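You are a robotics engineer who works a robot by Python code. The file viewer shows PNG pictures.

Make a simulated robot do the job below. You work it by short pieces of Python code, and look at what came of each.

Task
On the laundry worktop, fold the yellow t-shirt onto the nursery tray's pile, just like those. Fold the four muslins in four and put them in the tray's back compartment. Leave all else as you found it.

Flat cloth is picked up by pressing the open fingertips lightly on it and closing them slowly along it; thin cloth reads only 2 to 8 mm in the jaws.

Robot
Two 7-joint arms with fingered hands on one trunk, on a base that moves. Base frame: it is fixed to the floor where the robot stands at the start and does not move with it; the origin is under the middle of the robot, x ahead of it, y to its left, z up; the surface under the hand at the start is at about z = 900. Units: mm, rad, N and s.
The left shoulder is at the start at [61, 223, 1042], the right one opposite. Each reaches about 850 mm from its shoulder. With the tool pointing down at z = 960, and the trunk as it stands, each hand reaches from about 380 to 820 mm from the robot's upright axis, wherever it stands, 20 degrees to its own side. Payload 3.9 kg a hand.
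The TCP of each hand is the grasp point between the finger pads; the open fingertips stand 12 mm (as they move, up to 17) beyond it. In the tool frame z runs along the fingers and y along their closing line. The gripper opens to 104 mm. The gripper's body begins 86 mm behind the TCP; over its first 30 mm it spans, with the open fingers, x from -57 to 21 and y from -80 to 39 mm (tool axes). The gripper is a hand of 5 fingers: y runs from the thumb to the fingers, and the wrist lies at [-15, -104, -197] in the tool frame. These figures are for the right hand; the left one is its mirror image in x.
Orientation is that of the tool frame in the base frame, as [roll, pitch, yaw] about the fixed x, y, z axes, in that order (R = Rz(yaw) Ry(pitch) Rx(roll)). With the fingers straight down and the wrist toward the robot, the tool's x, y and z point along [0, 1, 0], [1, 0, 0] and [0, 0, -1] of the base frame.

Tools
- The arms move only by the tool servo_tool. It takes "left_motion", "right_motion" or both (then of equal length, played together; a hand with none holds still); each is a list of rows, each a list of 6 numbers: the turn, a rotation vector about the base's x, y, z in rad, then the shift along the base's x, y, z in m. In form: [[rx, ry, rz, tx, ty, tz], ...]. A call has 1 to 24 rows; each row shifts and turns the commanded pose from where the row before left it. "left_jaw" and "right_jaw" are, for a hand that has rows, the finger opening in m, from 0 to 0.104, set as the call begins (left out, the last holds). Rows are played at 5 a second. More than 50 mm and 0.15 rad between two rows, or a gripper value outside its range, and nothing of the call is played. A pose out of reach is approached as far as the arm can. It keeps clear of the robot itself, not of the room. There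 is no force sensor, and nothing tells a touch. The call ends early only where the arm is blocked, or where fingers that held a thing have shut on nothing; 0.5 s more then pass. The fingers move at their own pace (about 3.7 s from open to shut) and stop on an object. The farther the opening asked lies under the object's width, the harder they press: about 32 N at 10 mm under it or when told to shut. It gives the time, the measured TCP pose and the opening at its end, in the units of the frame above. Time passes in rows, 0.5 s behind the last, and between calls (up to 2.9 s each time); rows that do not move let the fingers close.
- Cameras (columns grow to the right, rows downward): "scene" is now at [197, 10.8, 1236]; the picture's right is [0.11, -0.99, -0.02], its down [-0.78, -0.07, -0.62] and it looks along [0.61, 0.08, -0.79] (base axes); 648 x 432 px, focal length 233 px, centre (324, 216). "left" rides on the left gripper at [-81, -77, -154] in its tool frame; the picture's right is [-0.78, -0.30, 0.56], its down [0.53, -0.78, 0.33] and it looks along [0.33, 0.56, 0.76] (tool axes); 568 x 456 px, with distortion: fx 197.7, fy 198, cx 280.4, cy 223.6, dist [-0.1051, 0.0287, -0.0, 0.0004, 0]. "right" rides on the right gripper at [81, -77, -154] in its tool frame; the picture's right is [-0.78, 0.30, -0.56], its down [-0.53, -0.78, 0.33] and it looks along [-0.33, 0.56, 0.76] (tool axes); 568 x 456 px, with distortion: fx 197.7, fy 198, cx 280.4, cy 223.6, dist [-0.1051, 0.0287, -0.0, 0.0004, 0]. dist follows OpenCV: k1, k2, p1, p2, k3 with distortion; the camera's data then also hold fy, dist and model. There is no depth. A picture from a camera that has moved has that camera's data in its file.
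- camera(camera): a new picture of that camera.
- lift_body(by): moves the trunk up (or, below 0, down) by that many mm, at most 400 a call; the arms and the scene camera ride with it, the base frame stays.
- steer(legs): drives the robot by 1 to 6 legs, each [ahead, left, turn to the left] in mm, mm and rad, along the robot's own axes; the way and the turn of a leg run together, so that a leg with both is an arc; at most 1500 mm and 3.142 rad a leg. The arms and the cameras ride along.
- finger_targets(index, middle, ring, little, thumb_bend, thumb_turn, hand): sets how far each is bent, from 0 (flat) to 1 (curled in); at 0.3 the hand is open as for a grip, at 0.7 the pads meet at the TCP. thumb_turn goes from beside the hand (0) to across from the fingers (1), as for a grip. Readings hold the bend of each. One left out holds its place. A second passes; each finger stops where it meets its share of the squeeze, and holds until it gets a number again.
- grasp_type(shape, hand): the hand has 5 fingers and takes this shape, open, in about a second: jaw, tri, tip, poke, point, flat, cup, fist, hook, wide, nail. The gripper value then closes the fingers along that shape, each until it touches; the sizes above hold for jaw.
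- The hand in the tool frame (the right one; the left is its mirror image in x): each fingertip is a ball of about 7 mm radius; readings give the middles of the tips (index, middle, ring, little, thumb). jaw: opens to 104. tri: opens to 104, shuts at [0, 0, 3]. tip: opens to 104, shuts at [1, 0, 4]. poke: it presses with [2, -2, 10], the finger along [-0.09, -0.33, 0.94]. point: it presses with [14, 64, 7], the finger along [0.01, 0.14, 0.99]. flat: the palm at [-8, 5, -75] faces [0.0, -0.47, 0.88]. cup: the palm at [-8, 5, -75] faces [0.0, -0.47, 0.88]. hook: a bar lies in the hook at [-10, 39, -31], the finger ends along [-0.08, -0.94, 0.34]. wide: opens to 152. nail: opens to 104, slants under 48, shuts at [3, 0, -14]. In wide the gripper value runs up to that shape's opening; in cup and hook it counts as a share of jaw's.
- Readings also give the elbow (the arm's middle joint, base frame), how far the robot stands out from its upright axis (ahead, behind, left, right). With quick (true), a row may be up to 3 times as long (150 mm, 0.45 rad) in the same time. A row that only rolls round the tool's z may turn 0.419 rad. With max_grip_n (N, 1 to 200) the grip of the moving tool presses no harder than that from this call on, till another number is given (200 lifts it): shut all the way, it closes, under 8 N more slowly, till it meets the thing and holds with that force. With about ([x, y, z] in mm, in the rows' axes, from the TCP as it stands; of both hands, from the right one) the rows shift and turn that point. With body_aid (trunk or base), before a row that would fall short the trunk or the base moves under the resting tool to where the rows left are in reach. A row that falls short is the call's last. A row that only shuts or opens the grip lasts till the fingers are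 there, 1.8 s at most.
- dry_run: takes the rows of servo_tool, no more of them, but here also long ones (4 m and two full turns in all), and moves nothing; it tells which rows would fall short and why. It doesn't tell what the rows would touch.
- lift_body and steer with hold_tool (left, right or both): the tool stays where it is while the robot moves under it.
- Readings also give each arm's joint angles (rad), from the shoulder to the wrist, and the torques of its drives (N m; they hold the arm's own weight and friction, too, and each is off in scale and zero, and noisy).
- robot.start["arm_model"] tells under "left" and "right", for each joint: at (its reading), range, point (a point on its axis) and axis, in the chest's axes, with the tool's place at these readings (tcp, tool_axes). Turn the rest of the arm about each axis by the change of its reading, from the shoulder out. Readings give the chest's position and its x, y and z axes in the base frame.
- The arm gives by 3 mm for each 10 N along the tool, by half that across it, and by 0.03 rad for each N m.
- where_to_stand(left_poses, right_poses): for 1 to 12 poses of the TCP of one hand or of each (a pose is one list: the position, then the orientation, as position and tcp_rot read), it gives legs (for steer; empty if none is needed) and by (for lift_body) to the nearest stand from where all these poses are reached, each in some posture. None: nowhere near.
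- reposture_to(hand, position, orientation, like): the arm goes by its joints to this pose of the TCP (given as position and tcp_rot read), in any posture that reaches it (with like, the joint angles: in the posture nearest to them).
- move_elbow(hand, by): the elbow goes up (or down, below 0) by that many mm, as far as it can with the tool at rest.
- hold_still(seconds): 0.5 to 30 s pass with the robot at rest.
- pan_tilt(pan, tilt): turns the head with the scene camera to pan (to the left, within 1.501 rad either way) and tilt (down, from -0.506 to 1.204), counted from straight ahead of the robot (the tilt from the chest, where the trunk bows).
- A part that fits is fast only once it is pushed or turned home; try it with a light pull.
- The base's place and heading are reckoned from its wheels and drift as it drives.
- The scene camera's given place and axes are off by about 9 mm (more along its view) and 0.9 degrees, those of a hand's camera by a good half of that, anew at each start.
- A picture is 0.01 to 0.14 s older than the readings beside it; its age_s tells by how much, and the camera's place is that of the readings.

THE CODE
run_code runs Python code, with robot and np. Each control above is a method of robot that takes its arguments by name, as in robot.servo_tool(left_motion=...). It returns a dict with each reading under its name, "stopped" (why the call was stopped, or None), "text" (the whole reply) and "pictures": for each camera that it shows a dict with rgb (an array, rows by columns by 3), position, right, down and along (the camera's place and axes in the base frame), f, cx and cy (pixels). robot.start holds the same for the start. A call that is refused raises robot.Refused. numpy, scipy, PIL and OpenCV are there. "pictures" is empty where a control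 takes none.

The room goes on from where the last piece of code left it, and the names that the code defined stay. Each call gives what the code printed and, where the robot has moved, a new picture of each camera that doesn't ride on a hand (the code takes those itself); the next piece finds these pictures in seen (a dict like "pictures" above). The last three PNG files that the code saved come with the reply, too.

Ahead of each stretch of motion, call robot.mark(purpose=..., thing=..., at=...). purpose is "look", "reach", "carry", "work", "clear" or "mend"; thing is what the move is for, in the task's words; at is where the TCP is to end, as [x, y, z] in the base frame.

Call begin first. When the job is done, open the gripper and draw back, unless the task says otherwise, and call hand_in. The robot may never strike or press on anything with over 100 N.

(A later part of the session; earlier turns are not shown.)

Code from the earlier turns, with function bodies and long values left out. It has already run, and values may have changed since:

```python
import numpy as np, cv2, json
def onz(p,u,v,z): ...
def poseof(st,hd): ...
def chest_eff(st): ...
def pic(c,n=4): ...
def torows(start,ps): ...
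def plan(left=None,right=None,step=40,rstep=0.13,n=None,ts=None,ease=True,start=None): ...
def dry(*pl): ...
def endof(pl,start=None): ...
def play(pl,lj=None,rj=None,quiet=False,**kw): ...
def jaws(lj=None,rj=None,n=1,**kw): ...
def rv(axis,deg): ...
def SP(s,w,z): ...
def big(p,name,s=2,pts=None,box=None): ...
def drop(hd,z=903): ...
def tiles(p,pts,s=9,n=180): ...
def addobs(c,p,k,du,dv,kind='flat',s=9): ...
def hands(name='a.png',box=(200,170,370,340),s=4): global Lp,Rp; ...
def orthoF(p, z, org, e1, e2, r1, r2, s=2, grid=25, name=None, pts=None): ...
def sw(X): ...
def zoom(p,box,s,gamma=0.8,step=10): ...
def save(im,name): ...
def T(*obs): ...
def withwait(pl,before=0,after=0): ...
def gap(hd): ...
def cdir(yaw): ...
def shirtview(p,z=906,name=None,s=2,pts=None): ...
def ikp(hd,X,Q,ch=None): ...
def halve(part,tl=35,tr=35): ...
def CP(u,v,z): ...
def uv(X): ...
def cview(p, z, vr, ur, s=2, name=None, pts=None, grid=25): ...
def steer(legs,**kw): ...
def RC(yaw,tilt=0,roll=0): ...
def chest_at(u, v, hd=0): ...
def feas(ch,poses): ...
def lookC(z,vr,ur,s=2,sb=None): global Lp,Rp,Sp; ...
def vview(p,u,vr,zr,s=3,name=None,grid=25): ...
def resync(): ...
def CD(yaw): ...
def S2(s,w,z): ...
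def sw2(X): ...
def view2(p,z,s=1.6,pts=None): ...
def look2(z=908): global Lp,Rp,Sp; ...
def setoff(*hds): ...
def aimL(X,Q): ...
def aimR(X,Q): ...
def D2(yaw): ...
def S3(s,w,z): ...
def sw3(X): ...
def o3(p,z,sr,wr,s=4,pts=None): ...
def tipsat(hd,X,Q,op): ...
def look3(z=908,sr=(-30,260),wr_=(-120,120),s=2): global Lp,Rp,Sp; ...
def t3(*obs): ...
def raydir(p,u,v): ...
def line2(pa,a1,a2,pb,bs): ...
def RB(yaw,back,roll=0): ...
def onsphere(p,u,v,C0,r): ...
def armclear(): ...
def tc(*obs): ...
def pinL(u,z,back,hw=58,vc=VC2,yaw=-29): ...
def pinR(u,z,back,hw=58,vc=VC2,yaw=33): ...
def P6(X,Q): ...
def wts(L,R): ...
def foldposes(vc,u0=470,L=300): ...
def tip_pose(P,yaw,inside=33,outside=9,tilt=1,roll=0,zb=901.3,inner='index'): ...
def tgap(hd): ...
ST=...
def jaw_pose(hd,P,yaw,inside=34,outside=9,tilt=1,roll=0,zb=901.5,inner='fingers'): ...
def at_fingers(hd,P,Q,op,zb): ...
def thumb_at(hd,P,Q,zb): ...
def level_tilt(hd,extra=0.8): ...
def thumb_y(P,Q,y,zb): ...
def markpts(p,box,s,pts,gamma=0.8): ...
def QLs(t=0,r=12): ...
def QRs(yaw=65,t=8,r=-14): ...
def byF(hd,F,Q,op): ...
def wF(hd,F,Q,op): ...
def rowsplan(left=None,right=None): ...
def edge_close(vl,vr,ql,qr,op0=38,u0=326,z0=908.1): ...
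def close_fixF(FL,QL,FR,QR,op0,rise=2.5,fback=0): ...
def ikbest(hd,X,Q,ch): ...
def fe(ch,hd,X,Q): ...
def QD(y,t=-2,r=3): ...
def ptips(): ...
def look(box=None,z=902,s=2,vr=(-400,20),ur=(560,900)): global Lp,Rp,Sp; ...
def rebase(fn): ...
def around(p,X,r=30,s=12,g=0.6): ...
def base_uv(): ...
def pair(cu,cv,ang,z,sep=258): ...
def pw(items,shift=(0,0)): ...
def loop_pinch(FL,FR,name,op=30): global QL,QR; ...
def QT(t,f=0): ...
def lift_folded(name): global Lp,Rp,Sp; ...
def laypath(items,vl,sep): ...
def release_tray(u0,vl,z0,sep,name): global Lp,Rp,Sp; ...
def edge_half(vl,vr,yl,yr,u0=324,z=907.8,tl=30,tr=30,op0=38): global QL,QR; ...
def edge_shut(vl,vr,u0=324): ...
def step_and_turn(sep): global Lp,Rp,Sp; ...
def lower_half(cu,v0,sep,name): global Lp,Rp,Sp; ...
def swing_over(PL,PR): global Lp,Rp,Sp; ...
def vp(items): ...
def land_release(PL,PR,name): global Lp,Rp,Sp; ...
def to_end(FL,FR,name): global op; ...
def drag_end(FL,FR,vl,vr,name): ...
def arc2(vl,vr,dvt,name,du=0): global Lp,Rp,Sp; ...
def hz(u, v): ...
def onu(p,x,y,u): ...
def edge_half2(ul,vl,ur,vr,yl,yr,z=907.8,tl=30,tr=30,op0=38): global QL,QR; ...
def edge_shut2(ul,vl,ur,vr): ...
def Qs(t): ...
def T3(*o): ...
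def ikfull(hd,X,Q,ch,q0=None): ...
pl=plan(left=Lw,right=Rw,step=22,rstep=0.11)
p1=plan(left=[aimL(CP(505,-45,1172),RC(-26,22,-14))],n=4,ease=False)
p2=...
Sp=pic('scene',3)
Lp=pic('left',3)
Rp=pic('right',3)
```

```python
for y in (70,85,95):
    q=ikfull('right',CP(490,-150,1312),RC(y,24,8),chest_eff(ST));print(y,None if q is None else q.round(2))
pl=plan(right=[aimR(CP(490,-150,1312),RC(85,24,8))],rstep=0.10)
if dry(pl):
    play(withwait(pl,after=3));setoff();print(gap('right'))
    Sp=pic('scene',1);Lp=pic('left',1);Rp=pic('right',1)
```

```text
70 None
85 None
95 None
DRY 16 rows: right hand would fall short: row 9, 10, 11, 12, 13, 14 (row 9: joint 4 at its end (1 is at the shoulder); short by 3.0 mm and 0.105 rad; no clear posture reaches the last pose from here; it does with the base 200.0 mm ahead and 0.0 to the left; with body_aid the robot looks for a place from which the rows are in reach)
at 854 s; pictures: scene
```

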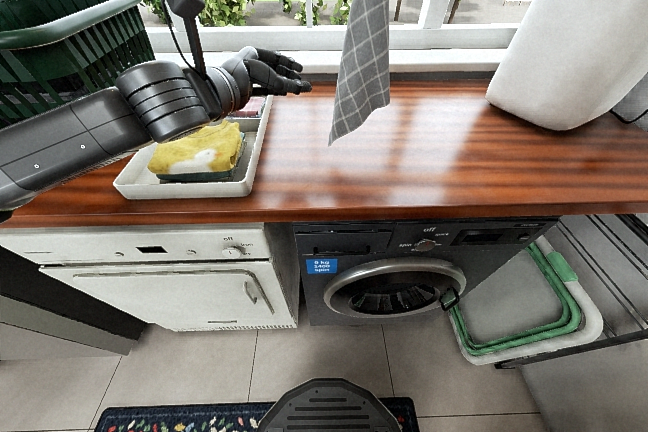

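```python
Sp=pic('scene',3);Lp=pic('left',3);Rp=pic('right',3)
save(np.hstack([zoom(Sp,(290,0,450,180),4.5,gamma=0.8,step=10),zoom(Lp,(240,100,510,370),3,gamma=0.8,step=20)]),'a.png')
save(zoom(Rp,(90,230,320,456),4,gamma=0.65,step=10),'b.png')
```

```text
at 854 s; pictures: a.png, b.png
```

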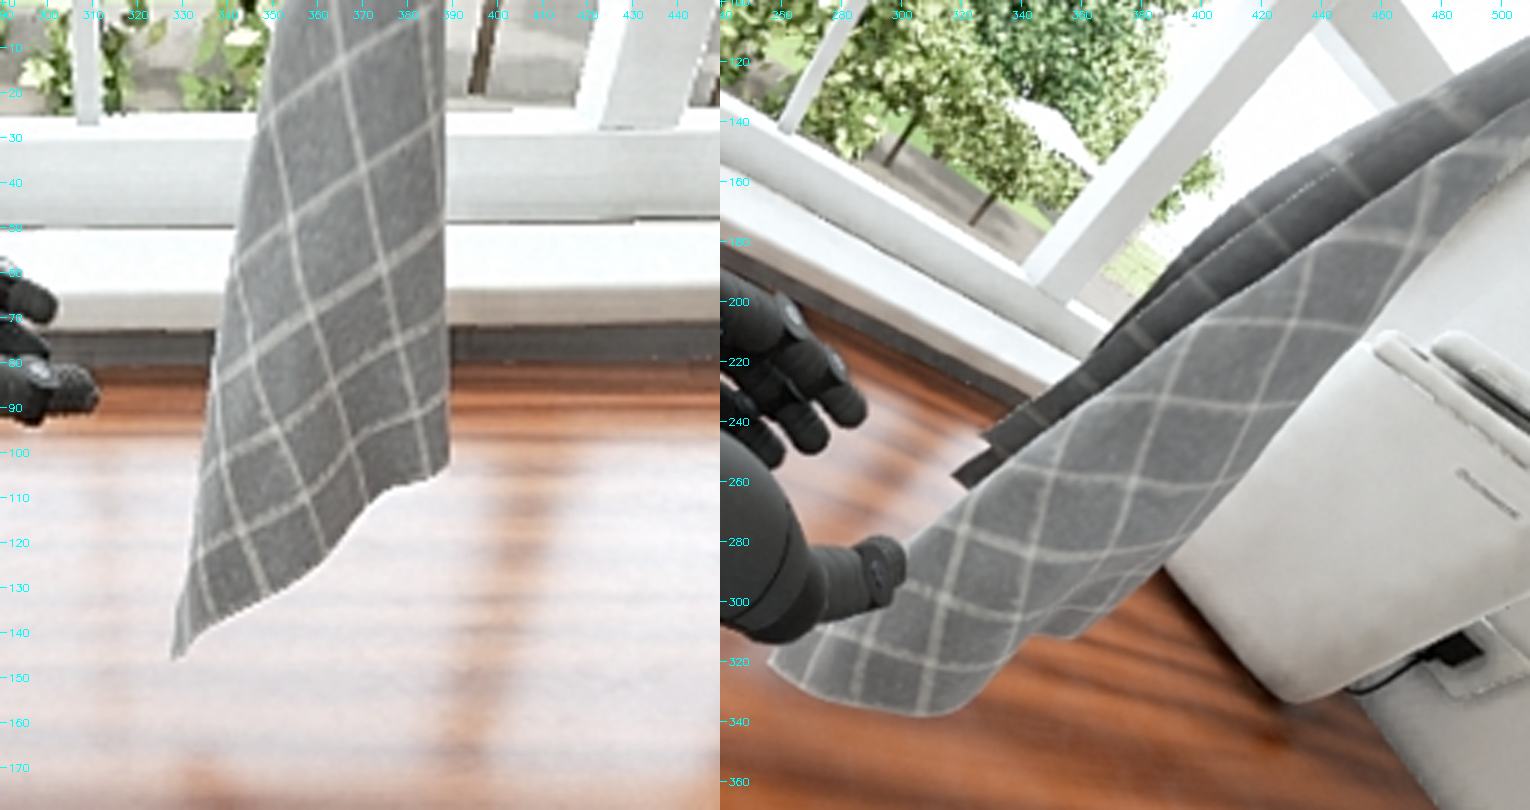

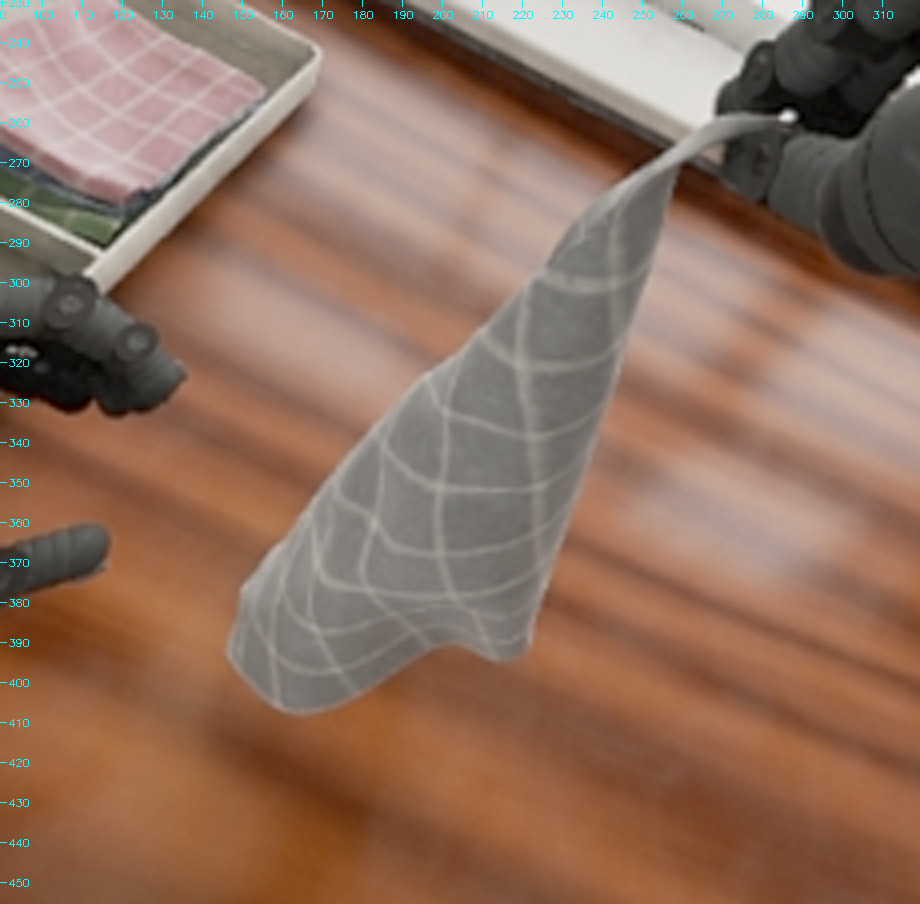

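```python
ch=chest_at(-52,-145,0)
for y in (70,85,95):
    q=ikfull('right',CP(480,-150,1312),RC(y,24,8),ch);print(y,None if q is None else q.round(2))
for X,Q in ((CP(465,0,1075),RC(0,20,-70)),(CP(490,-70,1035),RC(0,15,-80)),(CP(490,-70,1035),RC(0,15,-60)),(CP(490,-70,1035),RC(-20,15,-60))):
    q=ikfull('left',X,Q,ch);print(None if q is None else q.round(2))
```

```text
70 [ 2.27  0.25 -0.94  0.81  1.99 -1.49 -0.23]
85 [ 2.36  0.04 -0.89  0.27  2.08 -1.75 -0.63]
95 None
[ 1.79  1.27 -1.36  2.28  0.82 -0.6   2.2 ]
[ 1.51  1.04 -1.27  2.19  0.43 -0.53  2.51]
[ 1.84  1.01 -1.47  2.17  0.8  -0.72  2.11]
[ 2.06  1.01 -1.78  1.93  1.87 -0.31  1.02]
at 854 s; pictures: none, as the robot has not moved
```

```python
bu,bv=base_uv();h=ST['robot x, y, heading'][2]
steer([[-55-bu,-145-bv,0.290-h]],hold_tool='both');setoff();print(base_uv(),uv(poseof(ST,'left')[0]),uv(poseof(ST,'right')[0]),gap('right'))
pl=plan(right=[aimR(CP(460,-160,1308),RC(82,28,6))],rstep=0.10)
if dry(pl):
    play(withwait(pl,after=3));setoff();print(gap('right'))
```

```text
base [-137.3    -90.3      0.283] -> [ -14.2   -151.5      0.294] None
left pos [ 444.1  131.2 1074.9] err [-9.6  8.3  0.4] rot err [ 0.3 -1.   1.2] yaw 37 w 35.2 tipz [1075.9 1059.5 1046.3 1034.7 1064.1] q [ 1.79  1.29 -1.32  2.34  0.77 -0.64  2.25]
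right pos [ 521.3   16.8 1305.1] err [-10.5   8.7   1.7] rot err [-0.1 -1.3  0. ] yaw 21 w 0.0 tipz [1296.7 1292.8 1292.7 1300.4 1292.8] q [ 2.48  0.3  -1.27  1.35  1.3  -1.44  1.07]
clock 858.0 stopped None
OFF {'left': array([ 9.6, -8.3, -0.4]), 'right': array([10.5, -8.7, -1.7])}
[ -56.64356496 -141.22817194] [ 463.   -0. 1075.] [ 505. -132. 1305.] [9.6 7.2]
DRY 16 rows: every row is in reach
left pos [ 444.4  131.4 1073.7] err [-9.3  8.5 -0.8] rot err [ 0.3 -0.9  1.2] yaw 37 w 35.2 tipz [1074.6 1058.3 1045.1 1033.5 1062.9] q [ 1.78  1.3  -1.32  2.34  0.77 -0.64  2.26]
right pos [ 487.3  -25.1 1307.2] err [-9.7  6.4  0.9] rot err [ 1.2 -0.2  0.1] yaw 96 w 0.0 tipz [1299.3 1295.3 1297.5 1306.7 1295.4] q [ 2.18  0.3  -0.78  0.94  2.05 -1.53 -0.31]
clock 862.8 stopped None
OFF {'left': array([ 9.3, -8.5,  0.8]), 'right': array([ 9.7, -6.4, -0.9])}
[9.7 5.8]
at 863 s; pictures: scene
```

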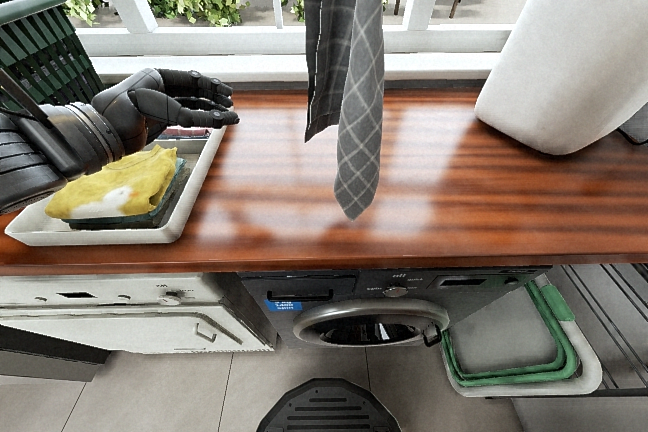

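```python
Sp=pic('scene',3);Lp=pic('left',3);Rp=pic('right',3)
save(np.hstack([zoom(Sp,(270,60,400,230),5,gamma=0.6,step=10),zoom(Lp,(260,150,473,363),4,gamma=0.6,step=10)[:850]]),'a.png')
save(zoom(Rp,(90,230,320,456),4,gamma=0.65,step=10),'b.png')
```

```text
at 865 s; pictures: a.png, b.png
```

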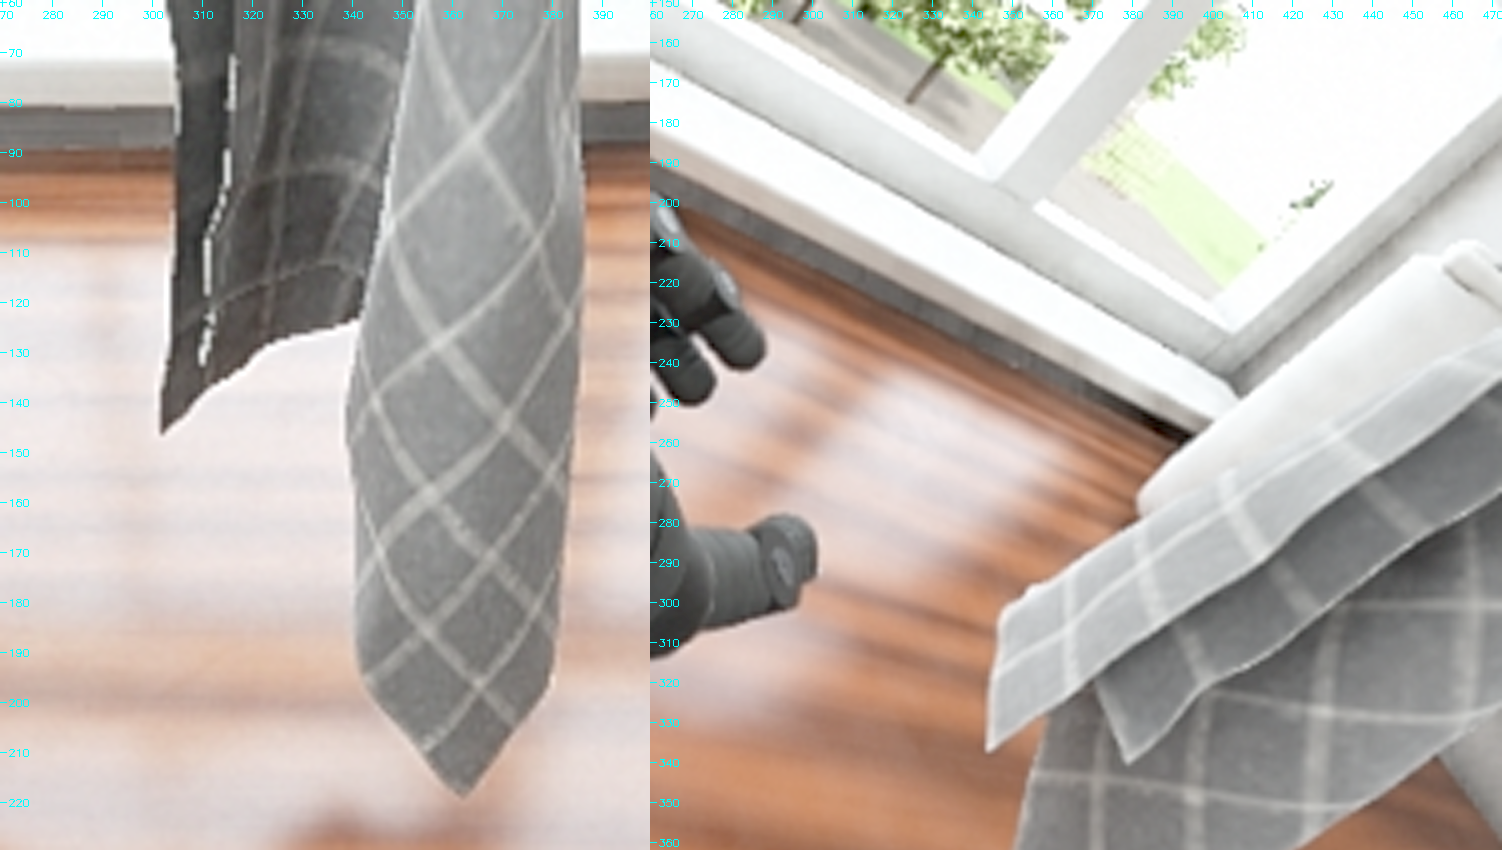

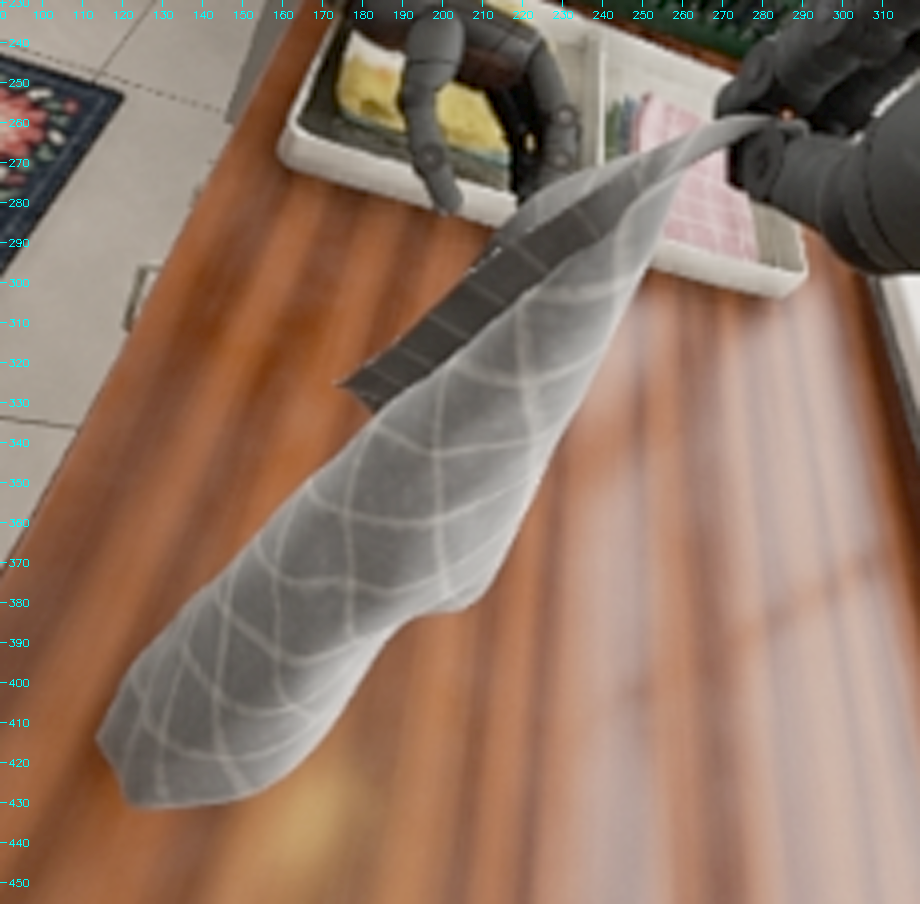

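```python
Sp=pic('scene',4);Lp=pic('left',4);Rp=pic('right',4)
save(np.hstack([zoom(Sp,(290,80,360,160),10,gamma=0.5,step=5),zoom(Lp,(330,270,430,350),10,gamma=0.7,step=5)]),'a.png')
for nm,l in (('C1',(344.5,337.5)),('C2',(379.5,340.5))):
    print(nm,tc((Lp,*l),(Sp,302,146.5)),tc((Lp,*l),(Rp,173,325)))
print(tc((Sp,302,146.5),(Rp,173,325)))
```

```text
C1 ([424.0, -103.0, 1034.0], array([0.3, 0.3])) ([419.0, -100.0, 1036.0], array([3., 3.]))
C2 ([402.0, -109.0, 1061.0], array([9.5, 9.5])) ([411.0, -116.0, 1066.0], array([1.6, 1.6]))
([415.0, -104.0, 1041.0], array([0.8, 0.8]))
at 865 s; pictures: a.png
```

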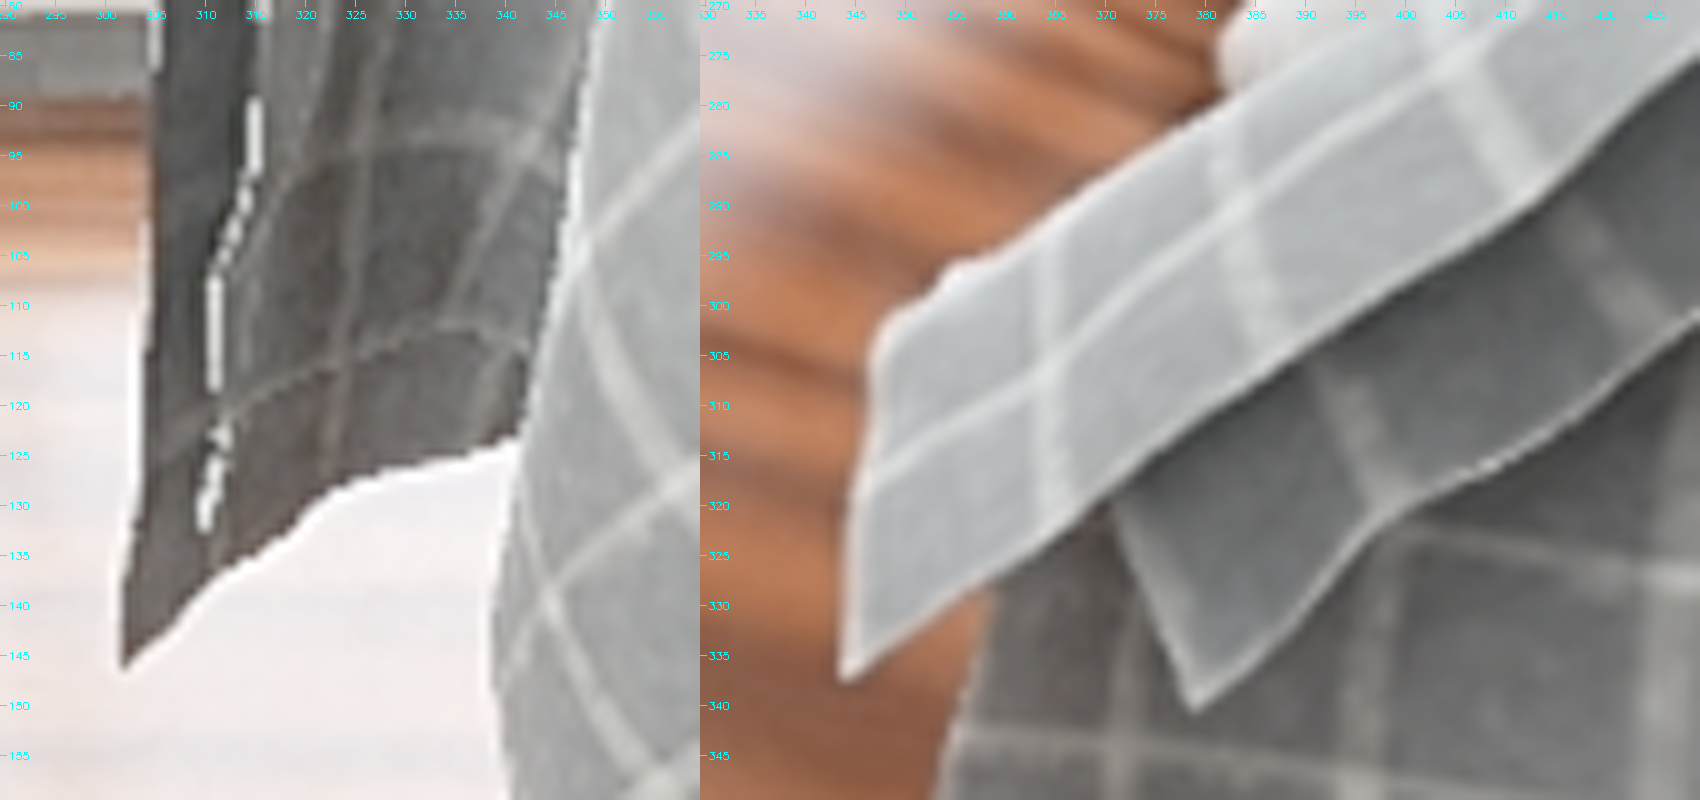

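```python
print('C2',tc((Lp,379.5,340.5),(Sp,310,133)),tc((Lp,379.5,340.5),(Sp,310,133),(Rp,173,325)))
print('C2 h1',[tc((Lp,397.5,321),(Sp,311,y)) for y in (104,108,112)])
print('C1 h1',tc((Lp,365,322),(Sp,304,125)))
for s in [(309,139),(311,137),(316,134),(322,128.5)]:
    print(s,tc((Lp,345.5,317.5),(Sp,*s)),tc((Lp,347,303),(Sp,*s)))
print('bottom',tc((Sp,362,219),(Rp,114,414)),tc((Sp,362,219),(Rp,121,431)))
print(uv(poseof(ST,'right')[0]))
```

```text
C2 ([409.0, -117.0, 1065.0], array([0.3, 0.3])) ([411.0, -116.0, 1065.0], array([1.3, 1.1, 2.1]))
C2 h1 [([419.0, -119.0, 1094.0], array([2.7, 2.7])), ([418.0, -119.0, 1092.0], array([0.6, 0.6])), ([417.0, -119.0, 1089.0], array([1.6, 1.6]))]
C1 h1 ([429.0, -108.0, 1063.0], array([0.5, 0.5]))
(309, 139) ([447.0, -113.0, 1033.0], array([2.5, 2.5])) ([459.0, -114.0, 1034.0], array([10.2, 10.2]))
(311, 137) ([449.0, -116.0, 1033.0], array([0.7, 0.7])) ([462.0, -117.0, 1034.0], array([8.4, 8.4]))
(316, 134) ([454.0, -122.0, 1032.0], array([2.5, 2.5])) ([468.0, -124.0, 1032.0], array([5.4, 5.4]))
(322, 128.5) ([460.0, -129.0, 1032.0], array([7.6, 7.6])) ([475.0, -132.0, 1031.0], array([0.4, 0.4]))
bottom ([384.0, -199.0, 917.0], array([0.3, 0.3])) ([408.0, -209.0, 883.0], array([4.2, 4.2]))
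[ 460. -162. 1307.]
at 865 s; pictures: none, as the robot has not moved
```

```python
QLb=RC(4,20,-86)
pl=plan(right=[aimR(CP(505,-170,1308),RC(42,28,6))],left=[aimL(CP(475,-45,1078),QLb)],rstep=0.075)
if dry(pl):
    robot.mark(purpose='mend',thing='grey muslin',at=CP(500,-115,1078).tolist())
    play(withwait(pl,after=3),lj=26);setoff();print(gap('right'),uv(np.array(ST['left_elbow'],float)))
```

```text
DRY 12 rows: every row is in reach
left pos [ 467.5   90.7 1078.7] err [-10.1   7.4  -0.1] rot err [ 0.5 -0.3  1.4] yaw 42 w 26.8 tipz [1078.2 1060.9 1045.8 1030.2 1071.5] q [ 1.49  1.09 -1.12  2.38  0.33 -0.82  2.72]
right pos [ 533.1  -19.1 1308. ] err [-9.1  6.9  0.9] rot err [ 0.5 -1.2  0.1] yaw 56 w 0.0 tipz [1299.7 1297.4 1298.4 1307.8 1296.2] q [ 2.3   0.45 -1.04  1.28  1.6  -1.28  0.36]
clock 868.6 stopped None
OFF {'left': array([10.1, -7.4,  0.1]), 'right': array([ 9.1, -6.9, -0.9])}
[9.1 6.4] [ 167.  363. 1007.]
at 869 s; pictures: scene
```

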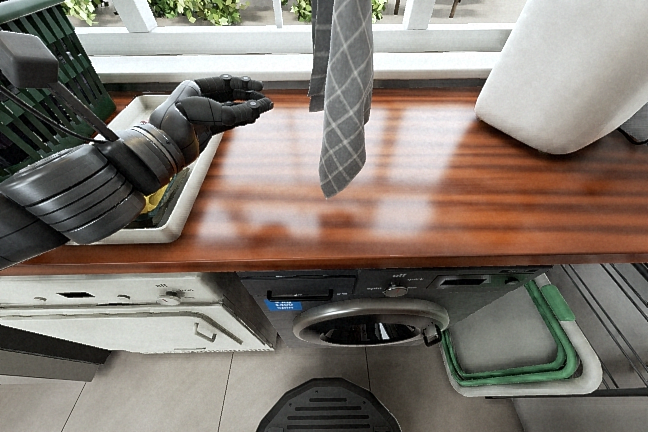

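```python
Sp=pic('scene',3);Lp=pic('left',3);Rp=pic('right',3)
save(np.hstack([zoom(Sp,(290,50,390,150),8,gamma=0.55,step=5),zoom(Lp,(260,200,393,333),6,gamma=0.6,step=5)[:800,:800] if False else cv2.resize(zoom(Lp,(260,200,393,333),6,gamma=0.6,step=5),(800,800))]),'a.png')
save(zoom(Rp,(90,230,320,456),4,gamma=0.65,step=10),'b.png')
```

```text
at 870 s; pictures: a.png, b.png
```

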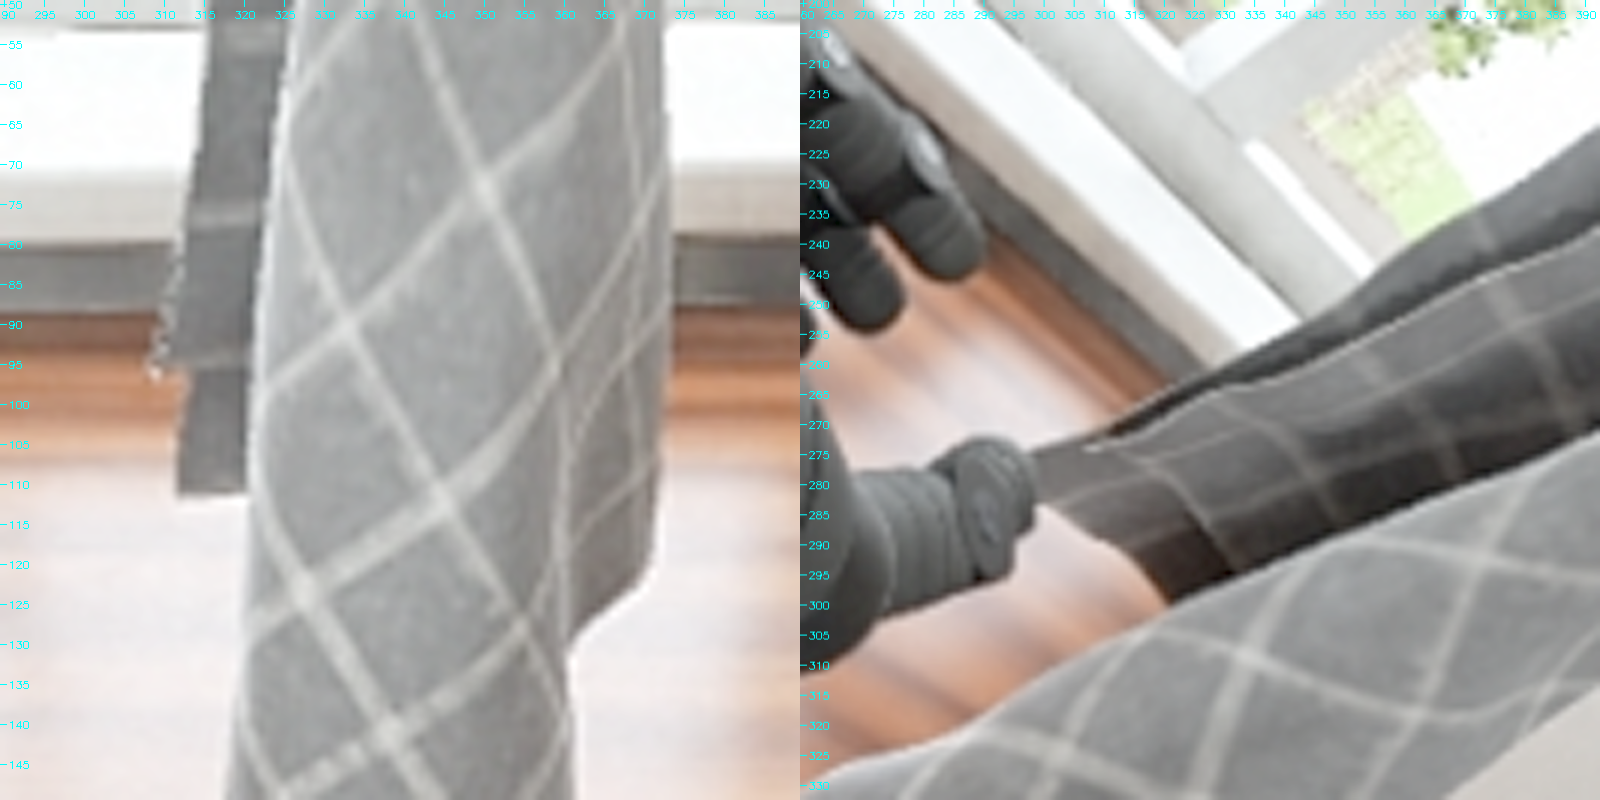

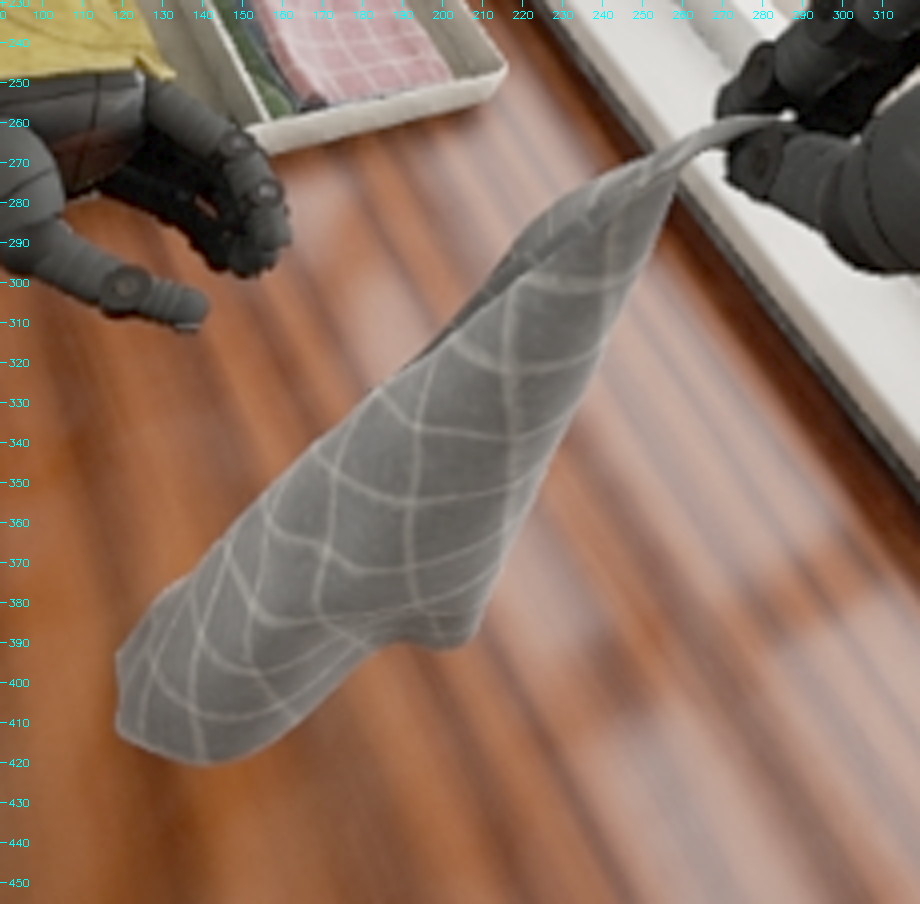

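```python
Sp=pic('scene',6);Lp=pic('left',6)
save(np.hstack([zoom(Sp,(298,50,338,120),11,gamma=0.6,step=5),zoom(Lp,(285,235,365,305),11,gamma=0.55,step=5)]),'a.png')
print('C2',tc((Sp,308.5,96.5),(Lp,307,274)))
print('C2h1',tc((Sp,313.3,76.8),(Lp,327,265)))
print('C2h2',tc((Sp,315.5,56),(Lp,351,256)))
for l in [(292,278),(295,277),(298,275.5)]: print('C1',tc((Sp,311.5,111.3),(Lp,*l)))
print(uv(poseof(ST,'right')[0]));ptips()
```

```text
C2 ([509.0, -112.0, 1063.0], array([0., 0.]))
C2h1 ([512.0, -120.0, 1089.0], array([0.2, 0.2]))
C2h2 ([508.0, -124.0, 1118.0], array([1.7, 1.7]))
C1 ([520.0, -115.0, 1035.0], array([1.2, 1.2]))
C1 ([518.0, -115.0, 1038.0], array([3.1, 3.1]))
C1 ([517.0, -115.0, 1041.0], array([5.3, 5.3]))
[ 506. -170. 1308.]
left [[493.3, -42.0, 1085.2], [493.4, -40.3, 1067.9], [493.2, -35.6, 1052.8], [489.1, -22.1, 1037.2], [455.8, -57.5, 1078.5]]
right [[504.0, -159.4, 1306.7], [515.1, -175.9, 1304.4], [523.4, -189.8, 1305.4], [530.7, -204.8, 1314.8], [502.6, -171.1, 1303.2]]
at 870 s; pictures: a.png
```

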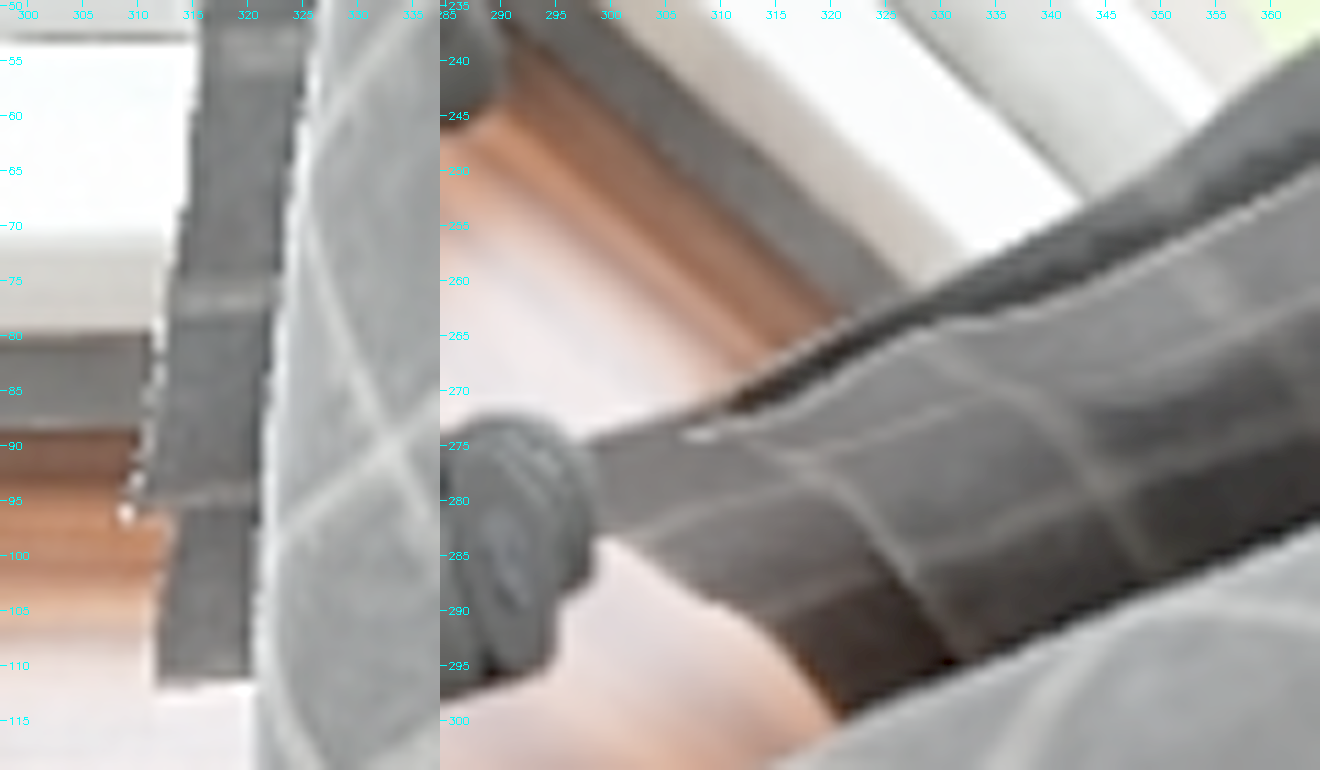

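```python
import matplotlib
```

```text
Traceback (most recent call last):
  File "code315", line 1, in <module>
    import matplotlib
ModuleNotFoundError: No module named 'matplotlib'
at 870 s; pictures: none, as the robot has not moved
```

```python
Rp=pic('right',4)
ims=[]
for z in (1048,1078):
    ims.append(np.hstack([cview(p,z,(-220,-70),(420,580),s=3.2,grid=20) for p in (Sp,Lp,Rp)]))
im=np.vstack(ims);save((255*(im/255.)**0.65).astype(np.uint8),'a.png')
print([uv(np.array(p['position'],float)) for p in (Sp,Lp,Rp)])
```

```text
[array([ 145., -135., 1230.]), array([ 340.,   53., 1165.]), array([ 351., -209., 1413.])]
at 870 s; pictures: a.png
```

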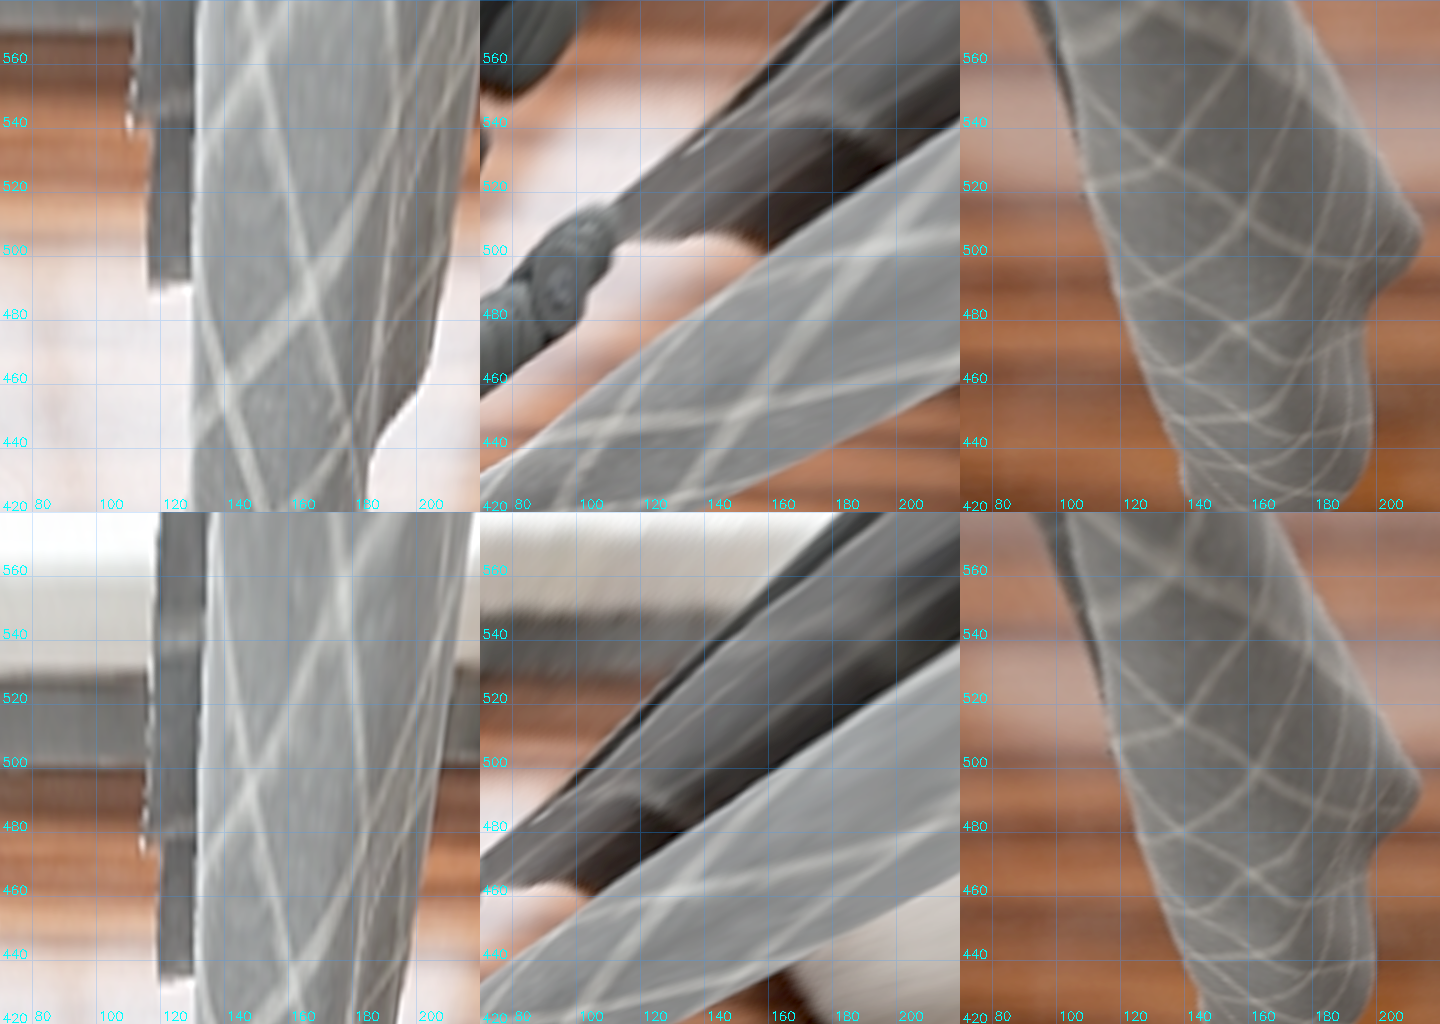

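```python
QLb=RC(-8,20,-87)
p1=plan(left=[aimL(CP(485,-90,1045),QLb),aimL(CP(501,-128,1042),QLb)],step=13)
p2=rowsplan
if dry(p1):
    play(p1,lj=14,quiet=True);ptips()
    Sp=pic('scene',1);Lp=pic('left',1)
    a1=np.hstack([zoom(Sp,(270,60,370,150),7,gamma=0.55,step=10),zoom(Lp,(250,200,367,305),6,gamma=0.55,step=10)])
    play(withwait(rowsplan(left=[aimL(CP(501+d,-128+d*0.2,1042),QLb) for d in (3,6,9,11)]),after=1),lj=34,quiet=True);ptips()
    Sp=pic('scene',1);Lp=pic('left',1)
    a2=np.hstack([zoom(Sp,(270,60,370,150),7,gamma=0.55,step=10),zoom(Lp,(250,200,367,305),6,gamma=0.55,step=10)])
    save(a1,'a.png');save(a2,'b.png')
```

```text
DRY 10 rows: every row is in reach
left [[516.3, -129.7, 1048.7], [515.7, -128.6, 1032.0], [517.1, -123.2, 1016.3], [517.0, -110.7, 1001.2], [487.5, -135.2, 1041.8]]
right [[503.8, -160.2, 1305.8], [514.9, -176.7, 1303.5], [523.2, -190.6, 1304.5], [530.5, -205.6, 1313.9], [502.4, -171.9, 1302.3]]
left [[536.3, -125.1, 1048.1], [537.6, -123.6, 1032.2], [537.4, -119.3, 1015.9], [536.8, -105.3, 1000.9], [488.8, -134.5, 1041.6]]
right [[503.5, -159.9, 1306.1], [514.6, -176.4, 1303.8], [522.9, -190.3, 1304.8], [530.2, -205.3, 1314.2], [502.1, -171.6, 1302.6]]
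at 874 s; pictures: scene, a.png, b.png
```

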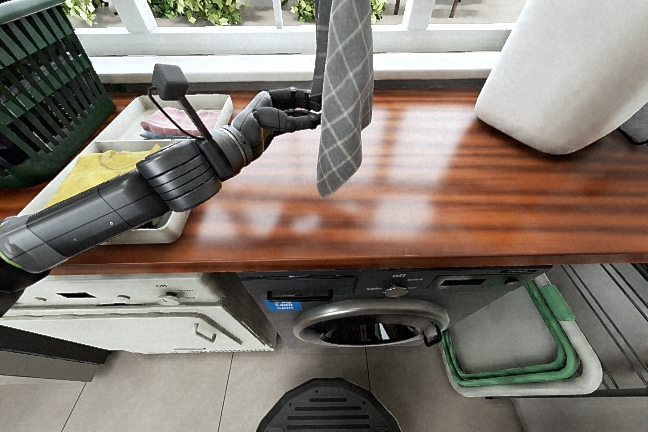

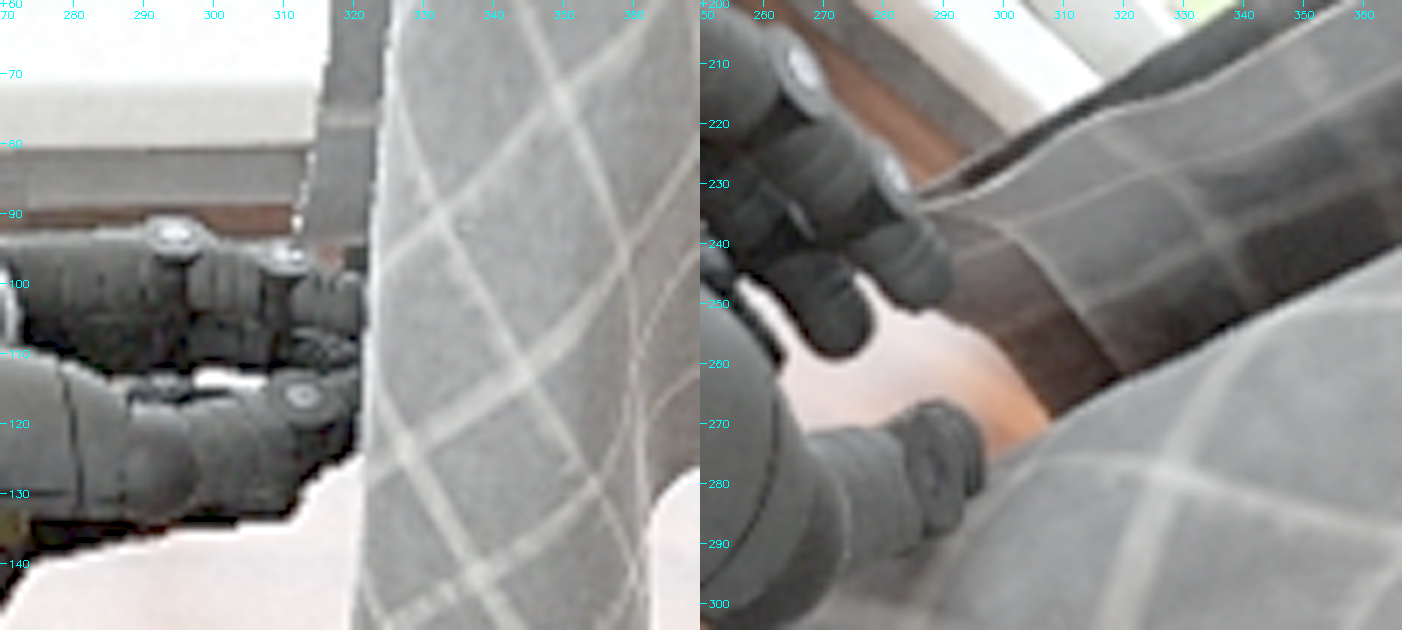

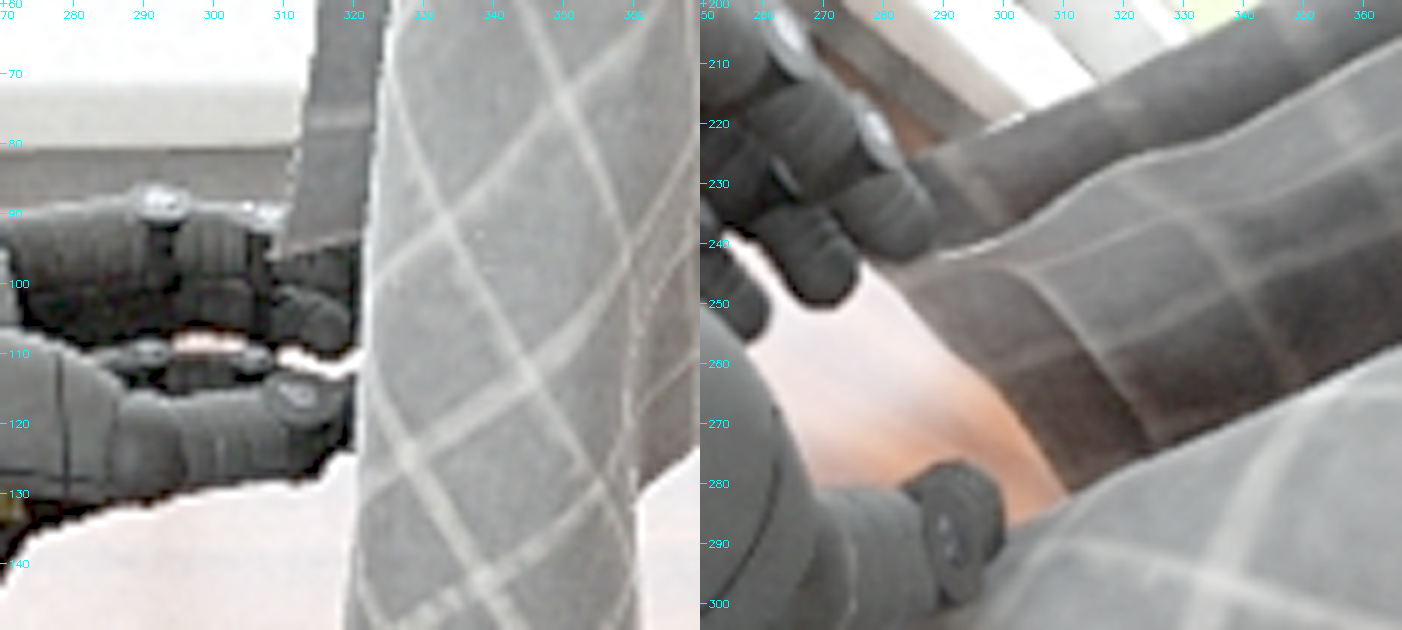

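```python
Sp=pic('scene',4);Lp=pic('left',4)
save(np.hstack([zoom(Sp,(290,60,340,130),11,gamma=0.6,step=5),zoom(Lp,(265,210,345,280),11,gamma=0.55,step=5)]),'a.png')
print('C2',tc((Sp,308.7,96.5),(Lp,289,242)))
print('C2h1',tc((Sp,313.5,76.5),(Lp,318,227)))
print('low1',uv(onz(Lp,303,244,1062)),uv(onz(Lp,303,244,1058)),'low2',uv(onz(Lp,318,260,1060)))
```

```text
C2 ([512.0, -112.0, 1062.0], array([0.5, 0.5]))
C2h1 ([516.0, -120.0, 1089.0], array([0.1, 0.1]))
low1 [ 526. -139. 1062.] [ 534. -148. 1058.] low2 [ 521. -168. 1060.]
at 874 s; pictures: a.png
```

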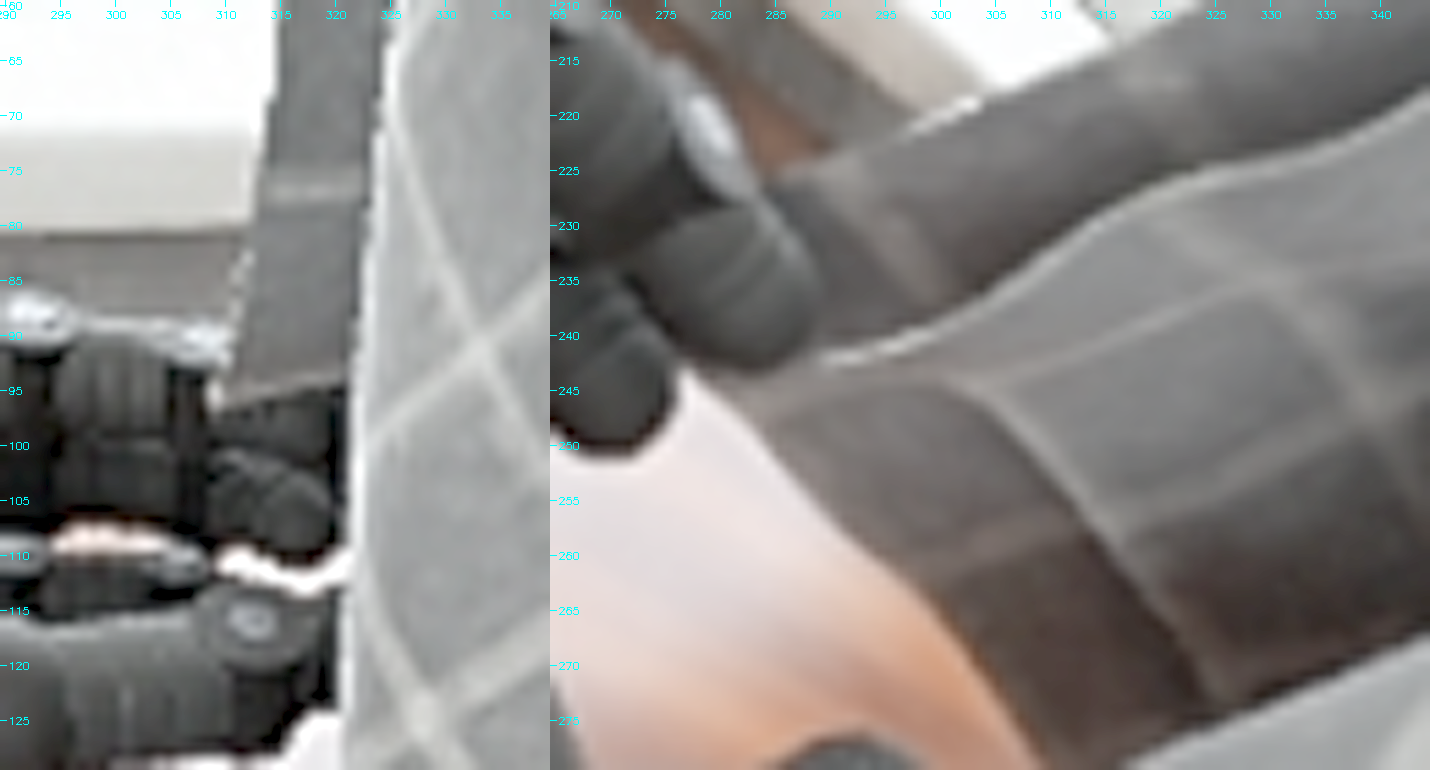

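```python
pl=rowsplan(left=[aimL(CP(513,-126,1050),QLb),aimL(CP(515,-126.5,1063),QLb),aimL(CP(517,-127.5,1075),QLb),aimL(CP(518,-128,1079),QLb)])
play(pl,quiet=True);ptips()
Sp=pic('scene',1);Lp=pic('left',1)
save(np.hstack([zoom(Sp,(270,50,370,140),7,gamma=0.55,step=10),zoom(Lp,(250,200,367,305),6,gamma=0.55,step=10)]),'a.png')
```

```text
left [[542.4, -127.2, 1085.6], [543.6, -125.7, 1069.7], [543.5, -121.4, 1053.4], [542.8, -107.4, 1038.4], [494.8, -136.6, 1079.1]]
right [[503.2, -159.8, 1306.4], [514.3, -176.3, 1304.1], [522.6, -190.2, 1305.1], [529.9, -205.2, 1314.4], [501.8, -171.5, 1302.9]]
at 876 s; pictures: scene, a.png
```

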